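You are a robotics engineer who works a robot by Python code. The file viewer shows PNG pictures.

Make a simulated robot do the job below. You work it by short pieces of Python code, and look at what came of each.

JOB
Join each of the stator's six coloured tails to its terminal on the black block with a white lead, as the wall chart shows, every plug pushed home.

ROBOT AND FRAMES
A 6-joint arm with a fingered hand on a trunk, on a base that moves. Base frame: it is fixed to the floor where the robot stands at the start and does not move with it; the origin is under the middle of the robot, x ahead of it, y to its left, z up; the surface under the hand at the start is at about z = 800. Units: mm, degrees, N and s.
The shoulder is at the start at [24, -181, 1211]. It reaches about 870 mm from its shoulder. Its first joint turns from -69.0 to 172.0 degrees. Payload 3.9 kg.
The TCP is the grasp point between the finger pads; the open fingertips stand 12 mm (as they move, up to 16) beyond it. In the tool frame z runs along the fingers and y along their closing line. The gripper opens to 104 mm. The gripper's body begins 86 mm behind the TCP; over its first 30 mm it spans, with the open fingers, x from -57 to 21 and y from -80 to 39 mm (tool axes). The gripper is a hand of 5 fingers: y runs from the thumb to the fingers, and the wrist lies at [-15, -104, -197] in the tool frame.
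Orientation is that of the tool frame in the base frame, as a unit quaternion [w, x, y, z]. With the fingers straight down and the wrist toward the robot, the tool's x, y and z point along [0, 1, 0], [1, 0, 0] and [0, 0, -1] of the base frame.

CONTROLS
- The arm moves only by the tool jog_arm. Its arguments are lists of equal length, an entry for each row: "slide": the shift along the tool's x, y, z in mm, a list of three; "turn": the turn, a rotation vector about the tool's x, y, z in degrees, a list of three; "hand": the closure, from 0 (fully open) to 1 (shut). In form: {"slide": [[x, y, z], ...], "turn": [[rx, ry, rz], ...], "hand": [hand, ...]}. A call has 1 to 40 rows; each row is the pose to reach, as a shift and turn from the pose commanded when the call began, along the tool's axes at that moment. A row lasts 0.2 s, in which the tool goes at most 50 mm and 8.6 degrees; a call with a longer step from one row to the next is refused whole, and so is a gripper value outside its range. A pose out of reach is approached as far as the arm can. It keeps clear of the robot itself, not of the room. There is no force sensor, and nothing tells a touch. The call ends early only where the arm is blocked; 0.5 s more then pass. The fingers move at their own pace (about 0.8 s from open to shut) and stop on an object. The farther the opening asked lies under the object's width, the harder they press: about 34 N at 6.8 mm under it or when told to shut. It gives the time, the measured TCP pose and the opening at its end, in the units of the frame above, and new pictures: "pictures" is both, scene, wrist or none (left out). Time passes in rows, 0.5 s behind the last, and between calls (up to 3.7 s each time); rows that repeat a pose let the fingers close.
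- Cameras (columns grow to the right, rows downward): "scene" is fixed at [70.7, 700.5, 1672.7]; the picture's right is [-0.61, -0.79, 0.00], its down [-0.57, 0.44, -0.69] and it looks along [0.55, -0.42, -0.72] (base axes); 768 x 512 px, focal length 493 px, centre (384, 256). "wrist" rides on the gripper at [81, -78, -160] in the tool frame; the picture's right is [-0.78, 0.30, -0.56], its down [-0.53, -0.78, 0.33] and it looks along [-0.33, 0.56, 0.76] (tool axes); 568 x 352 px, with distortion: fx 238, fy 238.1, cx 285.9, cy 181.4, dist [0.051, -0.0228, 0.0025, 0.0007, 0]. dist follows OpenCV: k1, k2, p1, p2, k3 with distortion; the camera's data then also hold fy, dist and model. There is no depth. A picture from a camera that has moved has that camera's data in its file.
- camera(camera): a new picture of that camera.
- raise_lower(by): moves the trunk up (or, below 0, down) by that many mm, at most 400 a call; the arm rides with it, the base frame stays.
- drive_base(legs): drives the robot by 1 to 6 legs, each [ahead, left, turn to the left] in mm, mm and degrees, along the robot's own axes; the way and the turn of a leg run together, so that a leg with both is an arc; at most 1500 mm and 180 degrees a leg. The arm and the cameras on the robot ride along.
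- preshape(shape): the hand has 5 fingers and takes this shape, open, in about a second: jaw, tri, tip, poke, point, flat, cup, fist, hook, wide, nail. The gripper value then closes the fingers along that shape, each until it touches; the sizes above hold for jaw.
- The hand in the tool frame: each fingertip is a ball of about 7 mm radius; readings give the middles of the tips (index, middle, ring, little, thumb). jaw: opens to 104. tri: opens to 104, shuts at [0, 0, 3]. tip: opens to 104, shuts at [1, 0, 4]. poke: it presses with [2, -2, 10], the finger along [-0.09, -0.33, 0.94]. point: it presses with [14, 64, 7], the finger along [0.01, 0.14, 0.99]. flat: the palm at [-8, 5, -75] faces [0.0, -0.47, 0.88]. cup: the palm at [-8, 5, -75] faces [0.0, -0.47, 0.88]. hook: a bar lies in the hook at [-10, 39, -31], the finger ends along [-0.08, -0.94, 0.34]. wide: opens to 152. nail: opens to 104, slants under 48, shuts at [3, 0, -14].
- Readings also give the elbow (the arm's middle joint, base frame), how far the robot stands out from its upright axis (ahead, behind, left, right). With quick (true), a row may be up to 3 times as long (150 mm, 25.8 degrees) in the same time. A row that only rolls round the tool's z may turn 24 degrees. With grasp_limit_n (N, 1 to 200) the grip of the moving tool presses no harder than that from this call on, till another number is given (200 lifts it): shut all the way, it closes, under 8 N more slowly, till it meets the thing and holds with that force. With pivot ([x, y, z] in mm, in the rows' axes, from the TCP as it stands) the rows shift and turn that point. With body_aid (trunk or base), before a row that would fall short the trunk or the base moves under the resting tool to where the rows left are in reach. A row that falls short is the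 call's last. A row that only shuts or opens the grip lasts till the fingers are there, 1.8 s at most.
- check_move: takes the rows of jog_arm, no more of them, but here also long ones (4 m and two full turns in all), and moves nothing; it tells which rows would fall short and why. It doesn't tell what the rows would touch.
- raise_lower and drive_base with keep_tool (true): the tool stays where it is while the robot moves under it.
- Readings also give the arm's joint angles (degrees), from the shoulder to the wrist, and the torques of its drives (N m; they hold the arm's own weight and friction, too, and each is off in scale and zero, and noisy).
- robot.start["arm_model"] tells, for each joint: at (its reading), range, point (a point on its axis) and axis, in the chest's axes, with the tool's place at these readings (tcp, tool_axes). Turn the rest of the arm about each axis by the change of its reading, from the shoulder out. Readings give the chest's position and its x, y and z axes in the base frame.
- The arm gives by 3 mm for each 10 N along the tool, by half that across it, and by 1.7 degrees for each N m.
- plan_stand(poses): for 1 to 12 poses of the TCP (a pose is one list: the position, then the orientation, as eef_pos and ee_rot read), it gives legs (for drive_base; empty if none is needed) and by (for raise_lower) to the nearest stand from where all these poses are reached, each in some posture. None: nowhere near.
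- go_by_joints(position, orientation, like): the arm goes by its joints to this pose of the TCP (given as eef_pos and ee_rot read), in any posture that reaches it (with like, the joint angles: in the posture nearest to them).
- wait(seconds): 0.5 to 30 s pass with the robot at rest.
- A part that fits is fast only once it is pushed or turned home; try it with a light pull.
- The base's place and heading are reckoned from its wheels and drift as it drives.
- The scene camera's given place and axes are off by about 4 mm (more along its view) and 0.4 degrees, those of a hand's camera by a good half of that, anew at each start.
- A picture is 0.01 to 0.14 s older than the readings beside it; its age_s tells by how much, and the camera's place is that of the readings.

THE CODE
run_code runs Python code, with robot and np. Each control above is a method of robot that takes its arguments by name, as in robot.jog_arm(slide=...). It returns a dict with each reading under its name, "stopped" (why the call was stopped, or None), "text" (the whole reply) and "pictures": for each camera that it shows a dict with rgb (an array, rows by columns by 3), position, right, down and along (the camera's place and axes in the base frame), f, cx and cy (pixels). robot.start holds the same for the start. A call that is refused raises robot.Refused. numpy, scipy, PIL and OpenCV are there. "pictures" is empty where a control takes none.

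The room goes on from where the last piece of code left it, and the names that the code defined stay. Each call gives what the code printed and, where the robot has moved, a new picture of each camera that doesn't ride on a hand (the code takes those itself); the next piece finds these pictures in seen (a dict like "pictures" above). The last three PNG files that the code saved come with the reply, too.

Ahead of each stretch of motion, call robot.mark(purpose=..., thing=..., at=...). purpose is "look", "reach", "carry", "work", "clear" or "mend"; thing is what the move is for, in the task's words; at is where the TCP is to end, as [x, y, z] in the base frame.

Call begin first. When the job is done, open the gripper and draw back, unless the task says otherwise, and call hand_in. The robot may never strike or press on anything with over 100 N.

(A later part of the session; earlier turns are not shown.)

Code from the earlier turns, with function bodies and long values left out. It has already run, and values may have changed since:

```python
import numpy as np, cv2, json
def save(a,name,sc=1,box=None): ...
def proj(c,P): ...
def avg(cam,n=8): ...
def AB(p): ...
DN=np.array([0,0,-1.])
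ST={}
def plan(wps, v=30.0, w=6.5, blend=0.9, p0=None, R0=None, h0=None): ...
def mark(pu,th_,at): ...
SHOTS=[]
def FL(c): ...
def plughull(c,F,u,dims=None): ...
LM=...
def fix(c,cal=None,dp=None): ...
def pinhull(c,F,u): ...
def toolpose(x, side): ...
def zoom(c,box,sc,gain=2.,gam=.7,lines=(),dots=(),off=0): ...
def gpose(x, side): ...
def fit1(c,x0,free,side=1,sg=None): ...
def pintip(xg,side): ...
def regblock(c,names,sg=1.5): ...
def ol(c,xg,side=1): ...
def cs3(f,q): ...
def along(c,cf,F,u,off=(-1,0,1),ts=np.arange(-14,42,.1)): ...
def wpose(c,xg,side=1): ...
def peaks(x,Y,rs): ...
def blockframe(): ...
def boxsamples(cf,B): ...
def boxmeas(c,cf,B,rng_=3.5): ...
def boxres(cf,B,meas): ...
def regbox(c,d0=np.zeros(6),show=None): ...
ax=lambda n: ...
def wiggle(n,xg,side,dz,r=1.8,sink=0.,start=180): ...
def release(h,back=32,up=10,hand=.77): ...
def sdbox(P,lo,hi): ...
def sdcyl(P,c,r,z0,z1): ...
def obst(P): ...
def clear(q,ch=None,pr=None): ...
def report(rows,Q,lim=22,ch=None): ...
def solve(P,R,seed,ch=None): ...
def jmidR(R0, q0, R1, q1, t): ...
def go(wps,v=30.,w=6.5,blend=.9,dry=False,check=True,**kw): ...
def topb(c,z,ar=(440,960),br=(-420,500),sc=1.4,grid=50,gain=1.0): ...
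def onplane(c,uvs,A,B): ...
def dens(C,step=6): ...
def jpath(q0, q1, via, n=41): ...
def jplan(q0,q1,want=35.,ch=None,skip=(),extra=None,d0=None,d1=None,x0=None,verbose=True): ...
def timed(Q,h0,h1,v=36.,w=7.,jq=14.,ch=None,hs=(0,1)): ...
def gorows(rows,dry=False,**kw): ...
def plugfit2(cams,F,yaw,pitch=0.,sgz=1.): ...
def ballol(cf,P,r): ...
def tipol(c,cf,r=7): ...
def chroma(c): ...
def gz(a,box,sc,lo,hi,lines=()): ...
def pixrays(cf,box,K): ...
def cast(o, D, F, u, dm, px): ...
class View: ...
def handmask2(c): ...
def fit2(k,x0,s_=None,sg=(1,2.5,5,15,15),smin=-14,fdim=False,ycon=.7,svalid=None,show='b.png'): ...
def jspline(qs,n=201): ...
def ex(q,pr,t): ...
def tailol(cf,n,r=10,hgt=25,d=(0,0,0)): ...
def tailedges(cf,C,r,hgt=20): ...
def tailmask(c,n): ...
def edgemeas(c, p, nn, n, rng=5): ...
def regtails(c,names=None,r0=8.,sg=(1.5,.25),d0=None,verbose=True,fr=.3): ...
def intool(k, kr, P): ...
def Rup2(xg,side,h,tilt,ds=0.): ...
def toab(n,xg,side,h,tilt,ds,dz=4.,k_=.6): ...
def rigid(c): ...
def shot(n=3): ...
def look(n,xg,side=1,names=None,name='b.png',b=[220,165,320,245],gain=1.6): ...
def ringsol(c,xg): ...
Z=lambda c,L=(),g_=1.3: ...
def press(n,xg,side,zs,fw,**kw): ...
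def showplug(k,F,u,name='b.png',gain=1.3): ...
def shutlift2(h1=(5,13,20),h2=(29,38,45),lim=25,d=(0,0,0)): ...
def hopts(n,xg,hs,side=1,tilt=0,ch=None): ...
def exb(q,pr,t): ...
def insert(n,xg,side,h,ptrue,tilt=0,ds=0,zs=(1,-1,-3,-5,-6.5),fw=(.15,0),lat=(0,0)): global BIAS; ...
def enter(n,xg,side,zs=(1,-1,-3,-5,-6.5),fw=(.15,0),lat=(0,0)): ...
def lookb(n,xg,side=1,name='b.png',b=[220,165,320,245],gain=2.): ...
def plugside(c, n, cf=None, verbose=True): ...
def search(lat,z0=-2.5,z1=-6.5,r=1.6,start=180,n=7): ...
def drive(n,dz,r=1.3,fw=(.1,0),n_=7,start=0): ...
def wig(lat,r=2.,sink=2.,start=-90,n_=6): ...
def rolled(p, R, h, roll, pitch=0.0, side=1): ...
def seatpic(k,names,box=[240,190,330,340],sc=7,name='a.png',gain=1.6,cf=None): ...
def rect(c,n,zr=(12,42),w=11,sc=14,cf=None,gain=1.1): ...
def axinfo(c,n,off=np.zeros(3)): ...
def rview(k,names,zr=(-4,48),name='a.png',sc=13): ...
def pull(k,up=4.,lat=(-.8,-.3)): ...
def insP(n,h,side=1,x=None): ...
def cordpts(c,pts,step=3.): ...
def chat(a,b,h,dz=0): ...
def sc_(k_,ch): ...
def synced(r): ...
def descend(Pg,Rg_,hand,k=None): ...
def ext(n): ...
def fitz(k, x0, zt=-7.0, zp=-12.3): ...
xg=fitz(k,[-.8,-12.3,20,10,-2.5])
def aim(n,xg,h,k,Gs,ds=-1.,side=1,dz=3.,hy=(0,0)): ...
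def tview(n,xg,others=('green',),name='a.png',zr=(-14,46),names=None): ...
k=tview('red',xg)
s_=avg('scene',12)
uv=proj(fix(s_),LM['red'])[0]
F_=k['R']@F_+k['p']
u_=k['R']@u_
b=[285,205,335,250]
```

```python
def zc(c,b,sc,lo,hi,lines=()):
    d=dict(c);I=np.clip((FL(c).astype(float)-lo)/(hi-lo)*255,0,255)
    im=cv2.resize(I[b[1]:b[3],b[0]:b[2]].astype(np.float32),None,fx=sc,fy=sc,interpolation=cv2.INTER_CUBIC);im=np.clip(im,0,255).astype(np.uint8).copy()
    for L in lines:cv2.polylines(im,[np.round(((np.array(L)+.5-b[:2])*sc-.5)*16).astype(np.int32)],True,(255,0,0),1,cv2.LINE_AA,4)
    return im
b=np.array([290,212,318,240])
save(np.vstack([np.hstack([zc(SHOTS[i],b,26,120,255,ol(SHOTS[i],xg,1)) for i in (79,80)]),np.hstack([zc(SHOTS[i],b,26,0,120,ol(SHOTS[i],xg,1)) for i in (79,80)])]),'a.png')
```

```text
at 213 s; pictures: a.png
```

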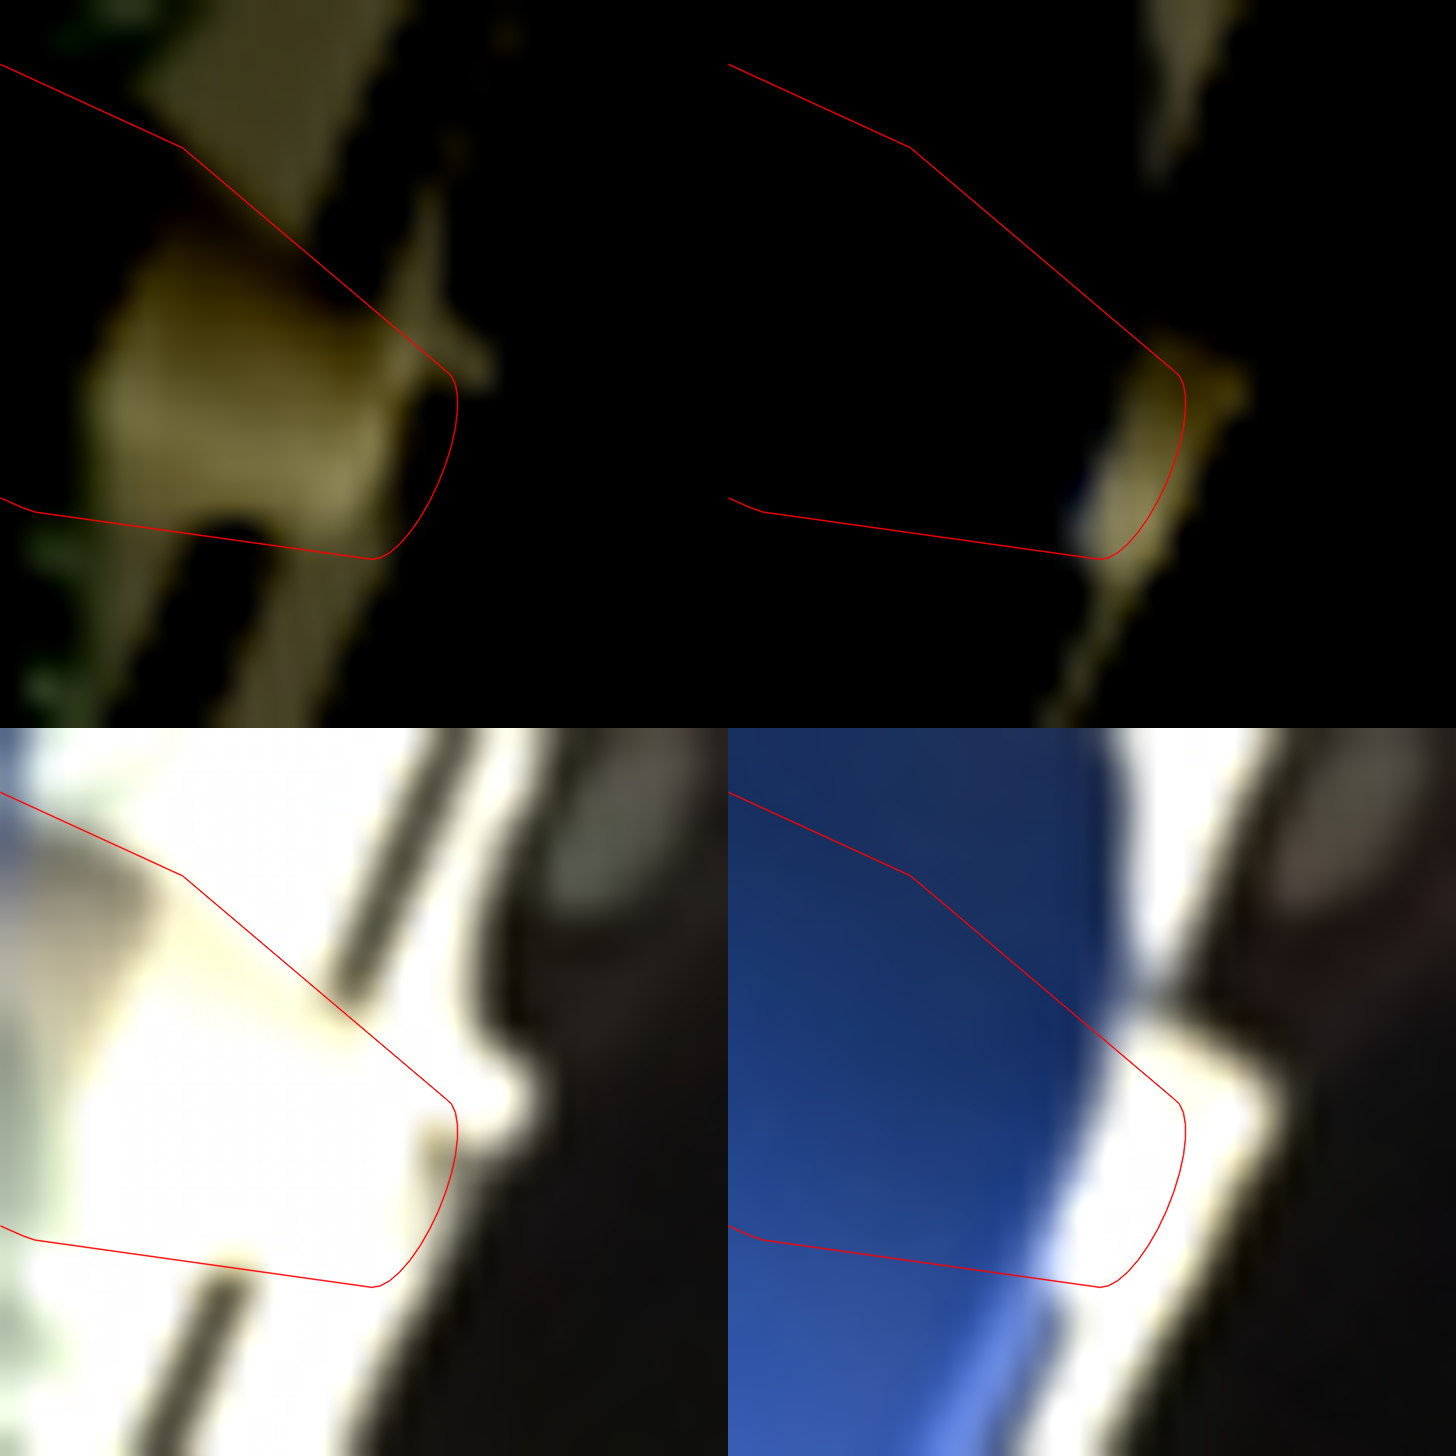

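```python
for i in range(30,60):
    c=SHOTS[i];print(i,AB(c['p']),AB(c['p']-c['cp']) if 'cp' in c else None,c['tips'][0],c['tips'][4], (AB(c['Gs']) if 'Gs' in c else ''))
hopts('red',xg,[-40,-35,-32,-25,-18,-15,-12])
for i in (78,79,80):
    c=SHOTS[i];print(i,AB(fix(c)['position']));xr=regtails(c,verbose=True,sg=(3,.25))
```

```text
30 [ 853.9   64.5 1042.7] None [4.3, 7.5, -14.5] [1.6, -13.0, -15.1] 
31 [ 853.7   66.2 1019. ] None [4.3, 7.5, -14.5] [1.6, -13.0, -15.1] 
32 [ 852.1   67.8 1013.4] [-0.1  0.7  3.4] [4.3, 7.5, -14.5] [2.3, -12.3, -15.1] 
33 [ 850.8   66.8 1011.4] [ 0.6 -0.   2.5] [4.3, 6.3, -12.9] [2.3, -12.3, -15.1] 
34 [ 849.4   66.5 1007.6] [-0.8 -0.4  2.7] [4.0, 6.5, -13.0] [2.4, -11.1, -16.8] 
35 [ 851.2   66.4 1005.4] [-1.  -0.5  9.6] [4.0, 6.5, -13.0] [-0.1, -11.8, -16.3] 
36 [ 851.7   65.6 1001.4] [-0.5 -1.3  7.6] [4.7, 6.4, -14.4] [2.1, -12.9, -16.2] 
37 [ 851.3   65.6 1001.6] [-0.9 -1.2 10.8] [4.7, 6.4, -14.4] [2.1, -12.9, -16.2] 
38 [ 850.9   66.5 1003.4] [ 0.8 -0.4 -1.9] [4.7, 6.4, -14.4] [4.6, -12.2, -15.1] 
39 [587.5 423.4 807.8] [ 0.3 -0.2 -0.2] [2.6, 17.4, -12.9] [1.4, -18.2, -15.3] 
40 [587.6 424.8 810.5] [ 1.4  0.2 -1.3] [2.2, 10.6, -13.8] [2.8, -12.6, -15.2] 
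41 [586.7 423.6 836.3] [ 0.6 -1.  -0.5] [4.0, 7.2, -13.1] [2.8, -12.6, -15.2] 
42 [827.5 333.6 964.2] [-0.2 -0.6 -0.2] [4.2, 8.5, -13.9] [2.8, -12.6, -15.2] 
43 [828.2 335.7 931.3] [ 0.5 -0.   0.4] [4.2, 8.5, -13.9] [2.8, -12.6, -15.2] 
44 [828.9 336.3 926.7] [0.6 0.6 5.3] [4.2, 8.5, -13.9] [1.6, -12.5, -15.3] 
45 [828.1 335.8 926.6] [1.3 1.5 5.2] [4.2, 8.5, -13.9] [2.9, -11.8, -16.3] 
46 [827.5 335.  933.3] [1.8 0.7 0.4] [4.9, 7.6, -12.6] [3.0, -12.0, -14.9] 
47 [827.2 334.2 924.1] [1.  0.  2.2] [3.9, 8.2, -14.3] [3.1, -11.7, -15.7] 
48 [828.7 335.1 920.2] [ 1.2  0.9 10.8] [3.9, 8.2, -14.3] [-0.2, -11.7, -16.0] 
49 [828.1 335.3 917.7] [ 1.3  2.3 10.3] [3.9, 8.2, -14.3] [-0.4, -10.9, -15.9] 
50 [827.8 334.9 917.7] [ 1.4  3.7 11.3] [4.8, 8.4, -12.7] [-0.4, -10.9, -15.9] 
51 [827.8 334.6 923.9] [0.8 0.2 0.2] [2.6, 15.9, -13.0] [2.1, -15.6, -15.4] 
52 [826.2 335.  922.9] [-0.5  0.7 -0.8] [3.7, 7.4, -13.8] [1.7, -11.4, -16.2] 
53 [827.  336.1 920.2] [ 0.3  1.7 10.4] [3.6, 8.5, -14.0] [-1.2, -10.2, -17.1] 
54 [829.8 332.6 919. ] [0.7 2.4 9.3] [3.6, 8.5, -14.0] [-1.2, -10.2, -17.1] 
55 [831.6 331.9 919. ] [ 0.3  3.2 11.2] [4.2, 8.7, -15.3] [-0.6, -9.7, -17.9] 
56 [831.6 331.9 918.9] [ 0.3  3.2 11.1] [4.2, 8.7, -15.3] [-0.6, -9.7, -17.9] 
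57 [830.4 331.9 917.3] [ 0.1  2.2 10.8] [4.4, 9.2, -13.6] [-3.4, -8.3, -18.8] 
58 [827.5 335.1 924.6] [ 1.7 -0.2  0.5] [2.2, 15.2, -13.2] [1.3, -17.5, -15.0] 
59 [825.6 335.5 924.4] [ 1.6 -0.6  1. ] [4.3, 7.7, -13.7] [3.0, -12.9, -15.4] 
red -40 43 [ 15.  24.  90. -47. -53. -14.] {'blue': (12, 'tmeta'), 'purple': (22, 'palm'), 'cord V2': (20, 'palm')}
red -35 41 [ 12.  27.  93. -42. -49. -15.] {'blue': (12, 'tmeta'), 'purple': (20, 'palm'), 'cord V2': (22, 'palm')}
red -32 38 [ 10.  29.  94. -39. -47. -15.] {'blue': (12, 'tbase'), 'purple': (19, 'palm'), 'plug green': (21, 'tIP'), 'cord V2': (22, 'iMCP')}
red -25 33 [  6.  34.  97. -34. -41. -15.] {'green': (20, 'tIP'), 'blue': (12, 'tbase'), 'purple': (18, 'palm'), 'plug green': (17, 'tIP')}
red -18 26 [  2.  40.  99. -29. -35. -13.] {'green': (17, 'tIP'), 'blue': (14, 'tbase'), 'purple': (16, 'iMCP'), 'plug green': (13, 'tIP'), 'cord G': (21, 'tIP')}
red -15 23 [ -0.  42.  99. -28. -32. -11.] {'green': (15, 'tIP'), 'pink': (22, 'tbase'), 'blue': (16, 'palm'), 'purple': (15, 'iMCP'), 'plug green': (11, 'tIP'), 'cord G': (20, 'tIP')}
red -12 20 [ -2.  45.  99. -27. -28.  -8.] {'green': (14, 'tIP'), 'pink': (19, 'tbase'), 'blue': (16, 'palm'), 'purple': (15, 'iMCP'), 'plug green': (10, 'tIP'), 'cord G': (19, 'tIP')}
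78 [661.8 130.8 997.1]
cam shift [-0.1 -1.3  1.1] rot [0.3, 0.03, 0.09] r 7.93
   red [(7, 0.1), (7, -0.3), (11, -0.7)]
   green [(12, 0.1), (12, -0.0), (11, 0.2)]
   yellow [(3, 0.1), (6, -0.3)]
   pink [(12, -0.0), (5, -0.1)]
   blue [(12, 0.0), (12, 0.1), (11, -0.3)]
   purple [(12, -0.0), (12, 0.2), (11, 1.2)]
79 [664.1 135.9 962.9]
cam shift [ 0.1 -1.8 -0.1] rot [0.19, 0.04, 0.08] r 7.95
   red []
   green [(12, 0.1), (12, 0.1), (11, -0.2)]
   yellow []
   pink []
   blue [(12, -0.4), (12, -0.2), (11, -0.3)]
   purple [(12, 0.3), (12, 0.1), (11, 0.7)]
80 [662.5 135.5 956.3]
cam shift [ 1.  -0.9  0.5] rot [0.2, 0.06, 0.08] r 7.93
   red []
   green [(12, 0.1), (12, 0.0), (11, -0.3)]
   yellow []
   pink []
   blue [(12, -0.3), (12, -0.1), (10, -0.3)]
   purple [(12, 0.3), (12, 0.2), (11, 0.9)]
at 213 s; pictures: none, as the robot has not moved
```

```python
k78=SHOTS[78]
for pit in (5,10.6,16):
    x0=xg.copy();x0[3]=pit
    y=fit2(k78,x0,sg=(1,.7,5,30,15),show='b.png')
print('W2 67');y=fit2(SHOTS[67],[-1.2,-12.3,19.3,10.6,-2.7],sg=(1,.7,8,30,15),show=None)
print('green 30');y=fit2(SHOTS[30],[-2,-12.3,19.3,10.6,-2.7],sg=(1,.7,8,30,15),show=None)
print('42');y=fit2(SHOTS[42],[-2,-12.3,19.3,10.6,-2.7],sg=(1,.7,8,30,15),show=None)
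print('77');y=fit2(SHOTS[77],xg,sg=(1,.7,8,30,15),show=None)
save(np.hstack([zoom(k78,[220,165,320,245],9,gain=1.3),zoom(k78,[220,165,320,245],9,gain=1.3,lines=ol(k78,xg,1))]),'a.png')
```

```text
fit [-0.51, -11.27, 19.25, 13.17, -2.23, -0.0, -0.0, 0.0, 5.74, 9.6, 2.59] sd [0.5, 1.1, 0.4, 2.0, 1.1] cost 59.6 tip [31.1 -1.6 -4.7]
fit [-0.51, -11.27, 19.25, 13.16, -2.24, 0.0, -0.0, 0.0, 5.74, 9.6, 2.59] sd [0.5, 1.1, 0.4, 2.0, 1.1] cost 59.6 tip [31.1 -1.6 -4.7]
fit [-0.51, -11.28, 19.25, 13.1, -2.27, 0.0, -0.0, -0.0, 5.74, 9.6, 2.59] sd [0.5, 1.1, 0.4, 2.0, 1.1] cost 59.6 tip [31.1 -1.7 -4.7]
W2 67
fit [-1.05, -13.24, 22.61, 11.23, 2.5, -0.0, 0.0, 0.0, 5.75, 9.6, 2.6] sd [0.6, 1.2, 0.4, 3.5, 1.9] cost 22.7 tip [34.6  0.4 -7. ]
green 30
fit [-2.36, -19.02, 22.47, 19.82, 1.72, -0.0, 0.0, -0.0, 5.74, 9.61, 2.6] sd [0.5, 1.0, 0.4, 2.8, 1.5] cost 207.8 tip [33.2 -1.4 -8.2]
42
fit [-2.12, -11.42, 18.16, 12.4, 1.49, 0.0, 0.0, -0.0, 5.75, 9.6, 2.6] sd [0.5, 1.0, 0.4, 3.3, 1.8] cost 46.2 tip [30.1 -1.4 -5.5]
77
fit [-1.49, -14.72, 20.51, 23.0, 4.1, 0.0, -0.0, 0.0, 5.76, 9.6, 2.59] sd [0.5, 1.1, 0.4, 0.2, 0.7] cost 71.9 tip [30.6  0.7 -3. ]
at 213 s; pictures: b.png, a.png
```

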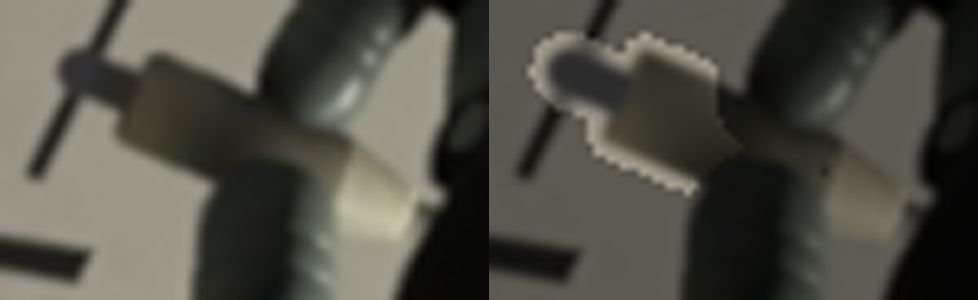

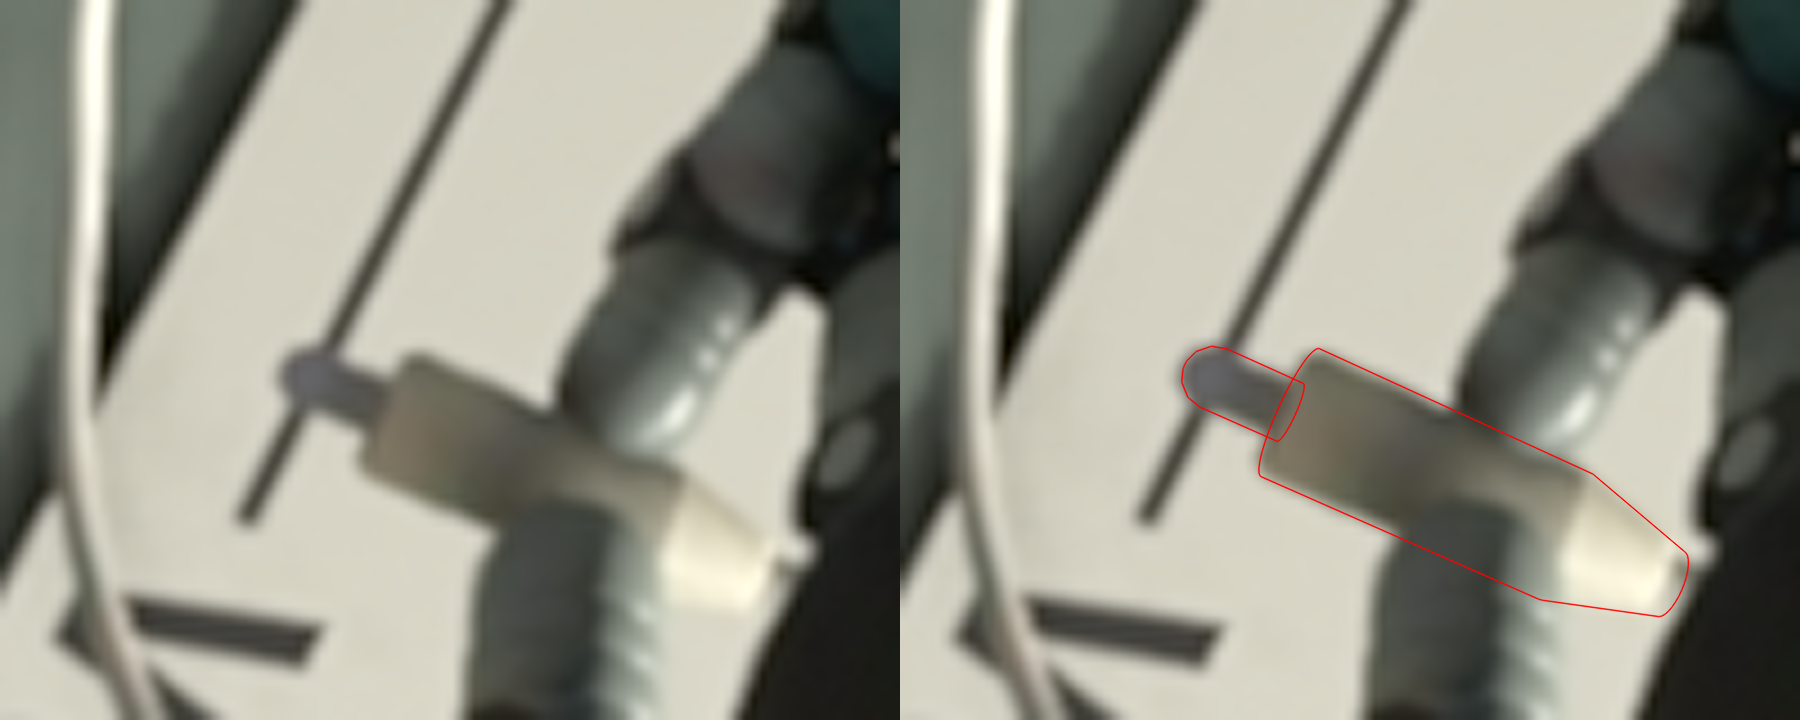

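```python
def rectp(c,F,u,zr=(-13,42),w=10,sc=16,cf=None,lo=0,hi=230,g=.8,label=''):
    cf=cf or fix(c);v=F-13*u-cf['position'];rng=np.linalg.norm(v);v/=rng;lf=np.cross(-u,v);lf/=np.linalg.norm(lf)
    T,Z=np.meshgrid(np.arange(w,-w,-1/sc),np.arange(zr[1],zr[0],-1/sc));P=F+T[...,None]*lf-Z[...,None]*u;uv=proj(cf,P.reshape(-1,3)).astype(np.float32).reshape(T.shape+(2,))
    im=np.clip((cv2.remap(FL(c).astype(np.float32),uv[...,0],uv[...,1],cv2.INTER_CUBIC)-lo)/(hi-lo),0,1);im=(255*im**g).astype(np.uint8).copy()
    for z in range(int(np.ceil(zr[0]/2)*2),zr[1],2):
        r=int((zr[1]-z)*sc);cv2.line(im,(0,r),(14,r),(255,0,0));cv2.line(im,(im.shape[1]-14,r),(im.shape[1],r),(255,0,0));cv2.putText(im,str(z),(16,r+4),0,.4,(255,0,0))
    cv2.putText(im,label+' %.0f %.0f'%(rng,np.degrees(np.arcsin(v@u))),(50,20),0,.55,(255,0,255));return im
def inh(i,x):
    c=SHOTS[i];F,u=wpose(c,np.array(x));return rectp(c,F,u,label='#%d'%i)
k80=SHOTS[80]
save(np.hstack([inh(78,xg),rectp(k80,LM['green']+[0,0,.5],DN,cf=k80['kr'],label='green'),inh(67,[-1.05,-12.3,22.6,9.5,2.5]),inh(42,[-2.1,-12.3,18.2,11,1.5]),inh(77,[-1.49,-12.3,20.5,11,4.1])]),'a.png')
```

```text
at 213 s; pictures: a.png
```

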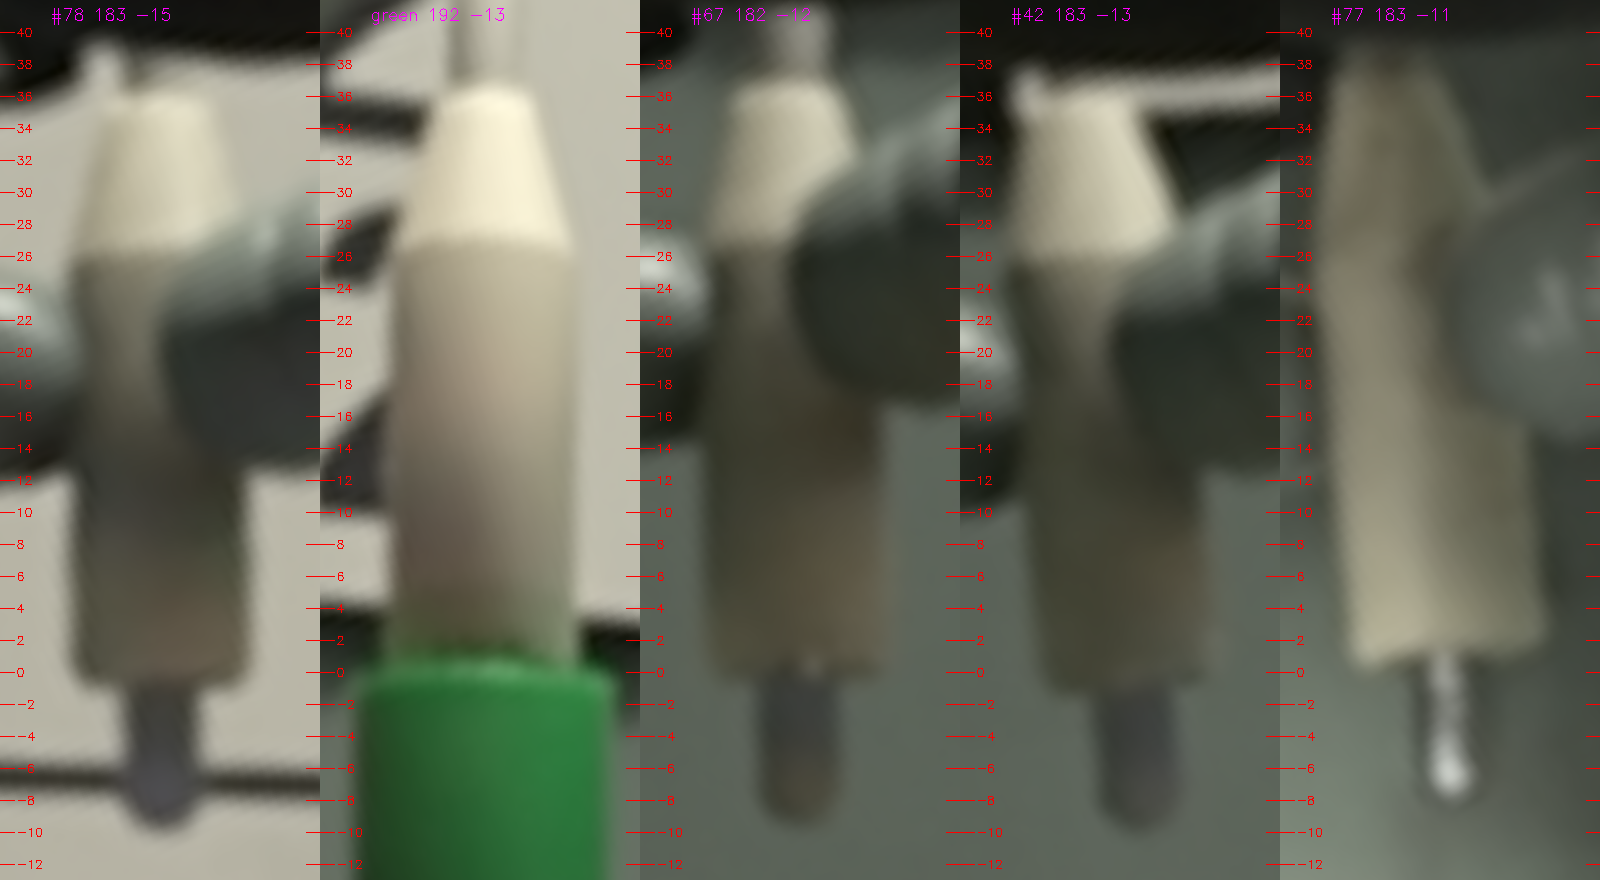

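```python
for i,n in((43,'W2'),(44,'W2'),(45,'W2'),(46,'W2'),(47,'W2'),(69,'W2'),(70,'W2')):
    c=SHOTS[i];d=regblock(c,['W2','U1','V1','W1']);print(i,c['R'].T@(LM[n]-d-c['p']),c['R'].T@(LM[n]-c['p']),'down',c['R'].T@DN*57.3)
for i,n in((31,'green'),(32,'green'),(33,'green'),(34,'green'),(79,'red'),(80,'red')):
    c=SHOTS[i];xr=regtails(c,verbose=False,sg=(3,.25));kr=fix(c,dp=xr[:6]);Gs=intool(c,kr,LM[n]);print(i,c['R'].T@(Gs-c['p']),c['R'].T@(LM[n]-c['p']),'down',c['R'].T@DN*57.3)
print(pintip(xg,1))
```

```text
camera shift (a,b,z) [0.23, -0.03, 0.08] corr 0.11 ['W2', 'U1', 'V1']
43 [33.7 -3.7 -6. ] [33.6 -3.6 -5.9] down [55.3 -1.3 15. ]
camera shift (a,b,z) [0.07, 0.71, 1.2] corr 0.153 ['W2', 'U1', 'V1']
44 [30.2 -5.1 -6.7] [29.2 -4.5 -7.3] down [55.3 -1.5 14.9]
camera shift (a,b,z) [0.31, 0.3, -0.6] corr 0.154 ['W2', 'U1', 'V1']
45 [28.4 -4.  -7.3] [29.  -3.6 -7.1] down [55.3 -1.5 14.9]
camera shift (a,b,z) [0.14, 0.14, 0.81] corr 0.065 ['W2', 'U1', 'V1']
46 [36.3 -2.8 -5. ] [35.6 -2.6 -5.2] down [55.3 -1.3 15. ]
camera shift (a,b,z) [0.62, 1.2, 0.24] corr 0.171 ['W2', 'U1', 'V1']
47 [26.9 -3.  -7.6] [26.7 -1.6 -7.9] down [55.3 -1.4 15. ]
camera shift (a,b,z) [0.02, -0.08, 0.85] corr 0.085 ['W2', 'U1', 'V1']
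69 [37.7  1.2 -6.4] [36.9  1.1 -6.5] down [55.9  1.4 12.5]
camera shift (a,b,z) [0.26, 0.57, 0.02] corr 0.154 ['W2', 'U1', 'V1']
70 [31.2 -0.1 -7.1] [31.2  0.5 -7.2] down [55.9  1.3 12.4]
31 [ 35.2  -5.5 -12.2] [ 35.2  -4.6 -10.6] down [56.8 -3.4  6.7]
32 [ 29.9  -5.  -10.1] [29.3 -4.4 -9.1] down [56.8 -3.6  6.7]
33 [28.  -2.8 -7.1] [28.1 -2.7 -6.5] down [56.  -3.4 11.6]
34 [25.4 -1.9 -7.2] [24.3 -1.3 -6.5] down [56.  -3.4 11.6]
79 [33.9 -2.4 -6.7] [33.8 -3.8 -5.9] down [56.2 -3.6 10.4]
80 [28.1 -2.5 -6.7] [27.5 -2.8 -5.6] down [56.2 -3.9 10.3]
[31.4 -2.6 -7. ]
at 213 s; pictures: none, as the robot has not moved
```

```python
x42=[-2.1,-12.3,18.2,11,-1.5];x67=[-1.05,-12.3,22.6,9.5,2.5]
save(np.hstack([inh(79,xg),inh(80,xg),inh(43,x42),inh(44,x42),inh(46,x42),inh(47,x42)]),'a.png')
save(np.hstack([inh(69,x67),inh(70,x67),inh(31,x67),inh(32,x67),inh(33,x67),inh(34,x67)]),'b.png')
```

```text
at 213 s; pictures: a.png, b.png
```

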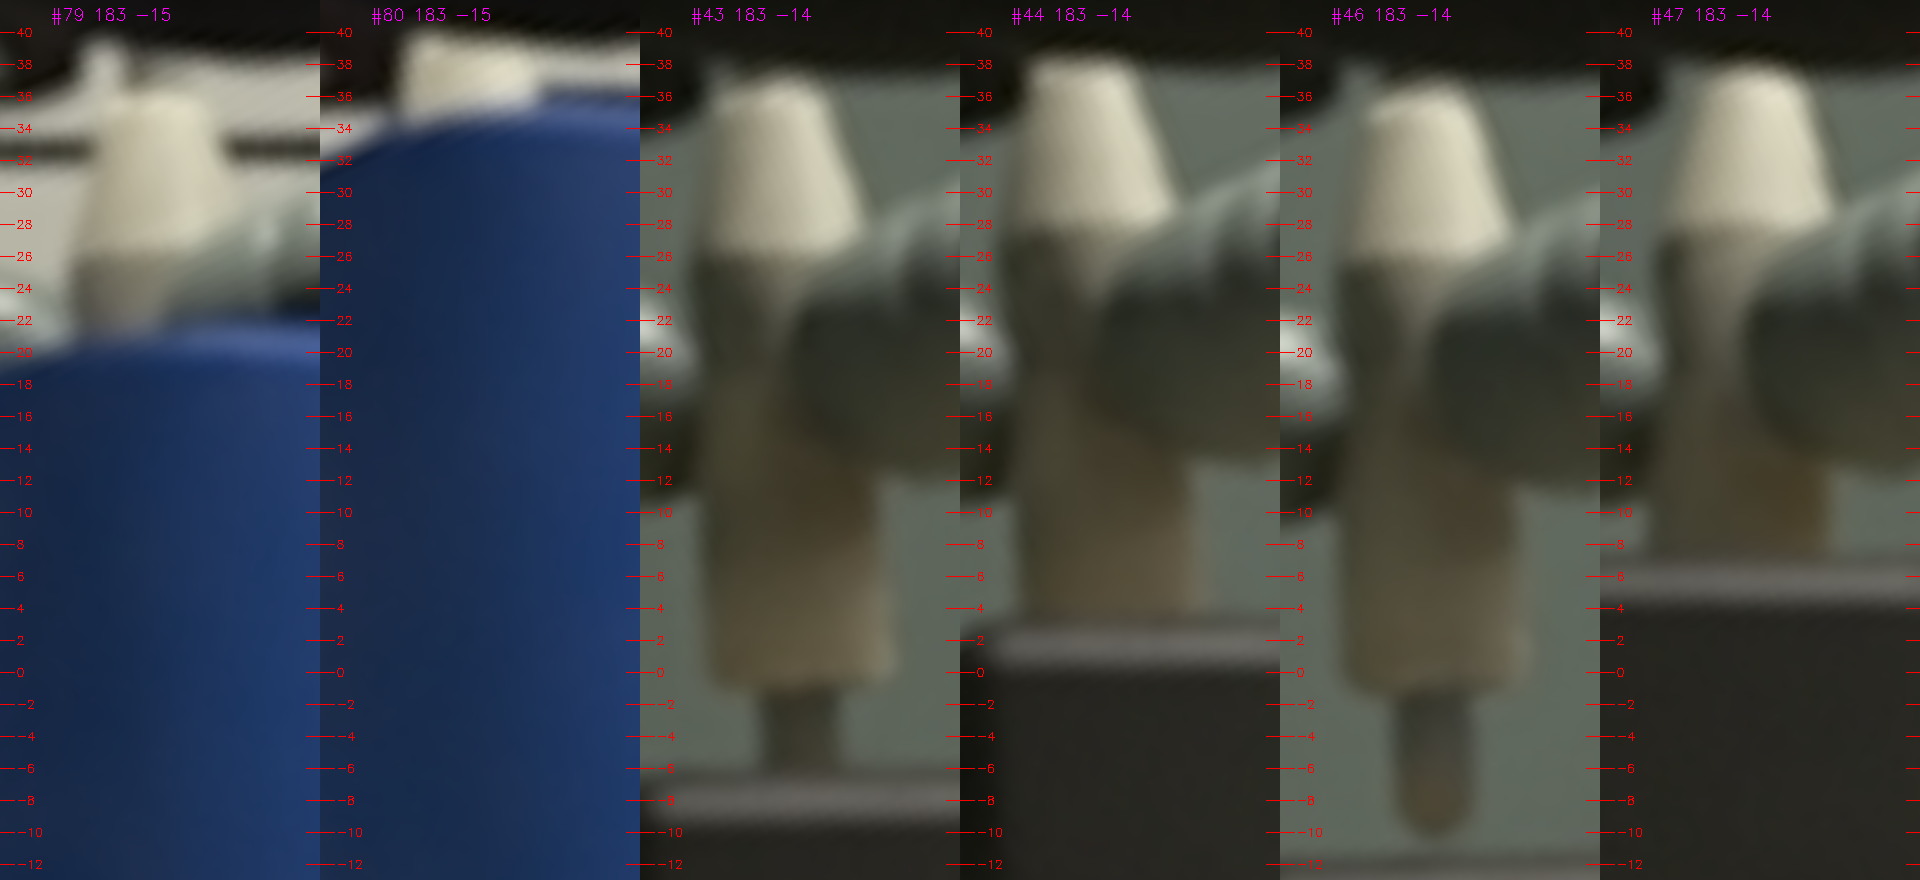

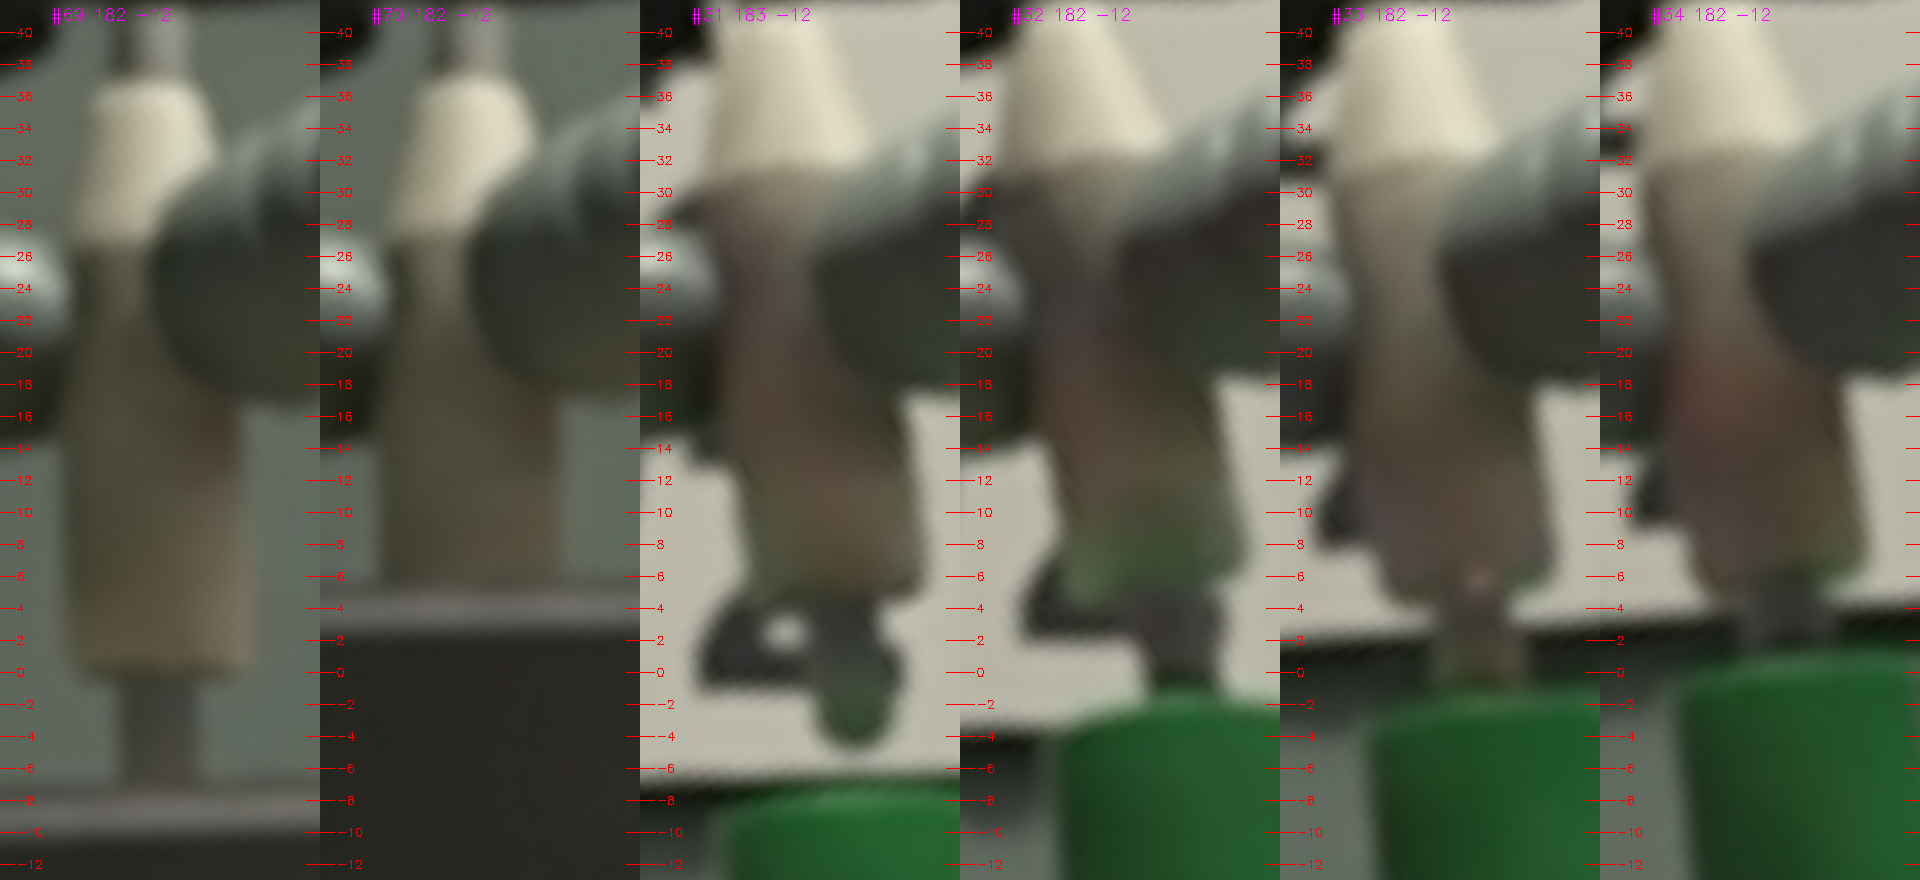

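```python
hR=-35
Ri=Rup2(xg,1,hR,0,-1.);T0=ST['Pi']+ST['cR']@pintip(xg,1);Pi=T0-Ri@pintip(xg,1)
mark('mend','white lead: lift the pin off the rim of the red tail',Pi+[0,0,5])
rows=plan([(ST['cp']+[0,0,9],None,1.,6),(Pi+[0,0,5],Ri,1.,8)],w=4,p0=ST['cp'],R0=ST['cR'],blend=.6);gorows(rows)
k=tview('red',xg)
save(np.hstack([inh(78,xg),inh(k['id'],xg)]),'b.png')
```

```text
rows 6 err 0 maxstep 3.2 margin 46.0 body 31.2 5 min|q6| 41.0 minq4 95.0 end [ 12.8  27.6  94.5 -40.8 -50.4 -15.7]
  near: {'red': (16, 'ttip', 0), 'green': (22, 'tIP', 0), 'blue': (16, 'tbase', 0), 'purple': (22, 'palm', 0), 'plug green': (16, 'tIP', 0), 'cord V2': (27, 'iMCP', 0), 'cord G': (21, 'tIP', 1)}
t 214.0 stopped None pos [800.5, 316.3, 1018.2] AB [ 851.4  126.6 1018.2] gap 5.0 tips [4.5, 7.9, -13.9] [4.7, -11.8, -14.6] 
  q [12.4, 27.7, 0.0, 96.2, -39.9, -51.2, -16.7] tq [9.5, 9.12, 0.59, 6.26, -0.97, 0.61, 0.05] chest [68.8, 121.6, 1236.8]
  miss [-1.9  2.2 -0.3] [-0.2  0.1  0.3]
pin-sock [-0.   1.   4.4] seen [840.7 132.1 984.3]
# 81 axis at x=3 [  3.   -1.6 -11.7] tips [4.5, 7.9, -13.9] [4.7, -11.8, -14.6] pinch h 33.2 rigid-cmd [-1.3  2.3 -0.1]
at 214 s; pictures: scene, a.png, b.png
```

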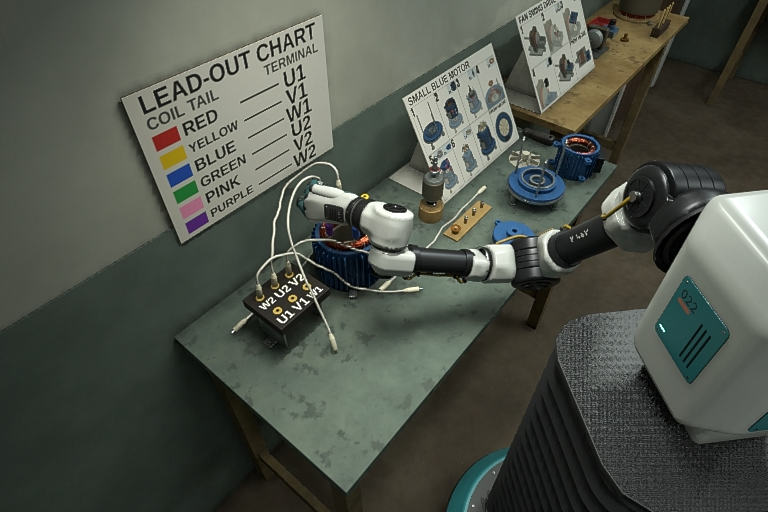

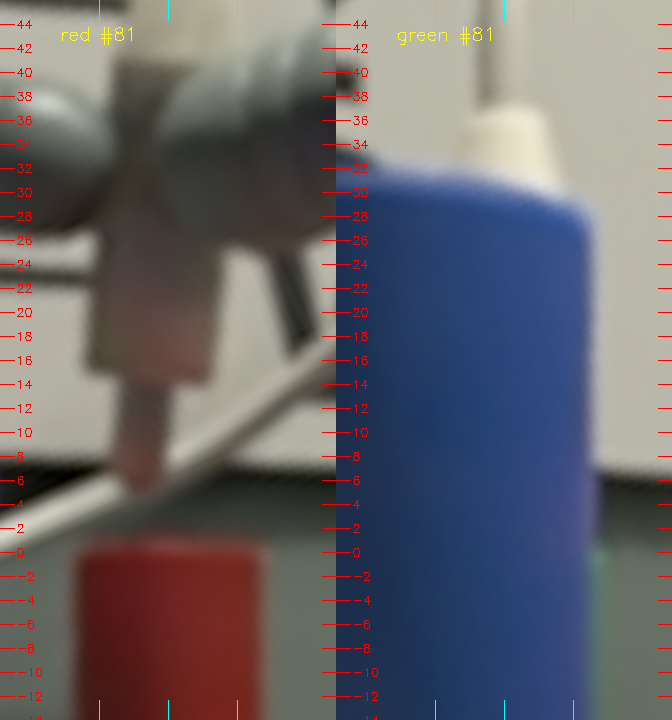

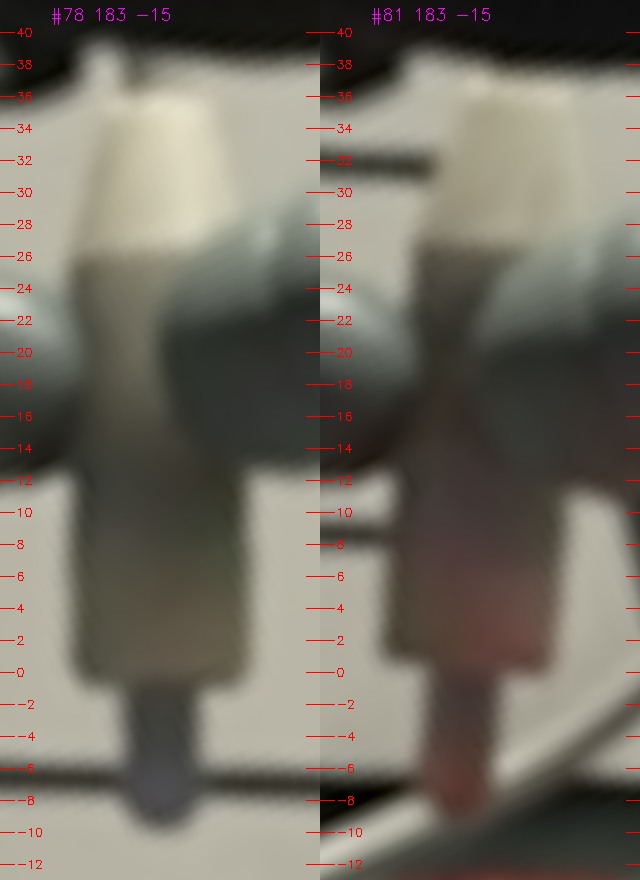

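```python
for pit in (10.6,25):
    x0=xg.copy();x0[3]=pit;x0[4]=3
    y=fit2(k,x0,sg=(1,.7,5,30,15),show='b.png')
x1,sc=fit1(k,y[:5],[0,1,2,3,4],sg=np.array([1.5,1,3,20,10]));print(x1,pintip(x1,1),sc)
b=[220,165,320,245]
save(np.vstack([np.hstack([zoom(k78,b,9,gain=1.3),zoom(k,b,9,gain=1.3)]),np.hstack([zoom(k,b,9,gain=1.3,lines=ol(k,y[:5],1)),zoom(k,b,9,gain=1.3,lines=ol(k,x1,1))])]),'a.png')
```

```text
fit [-1.96, -12.09, 18.61, 31.6, 12.49, -0.0, 0.0, -0.0, 5.74, 9.6, 2.59] sd [0.4, 0.9, 0.4, 2.7, 1.2] cost 204.7 tip [26.5  4.1  2.3]
fit [-1.71, -11.74, 18.5, 26.01, 9.67, -0.0, 0.0, -0.0, 5.74, 9.6, 2.6] sd [0.5, 1.0, 0.3, 2.4, 1.1] cost 212.8 tip [27.9  3.   0.4]
[ -1.7 -11.3  18.6  26.1  10.9] [27.8  3.6  0.8] 73.67138583486697
at 214 s; pictures: b.png, a.png
```

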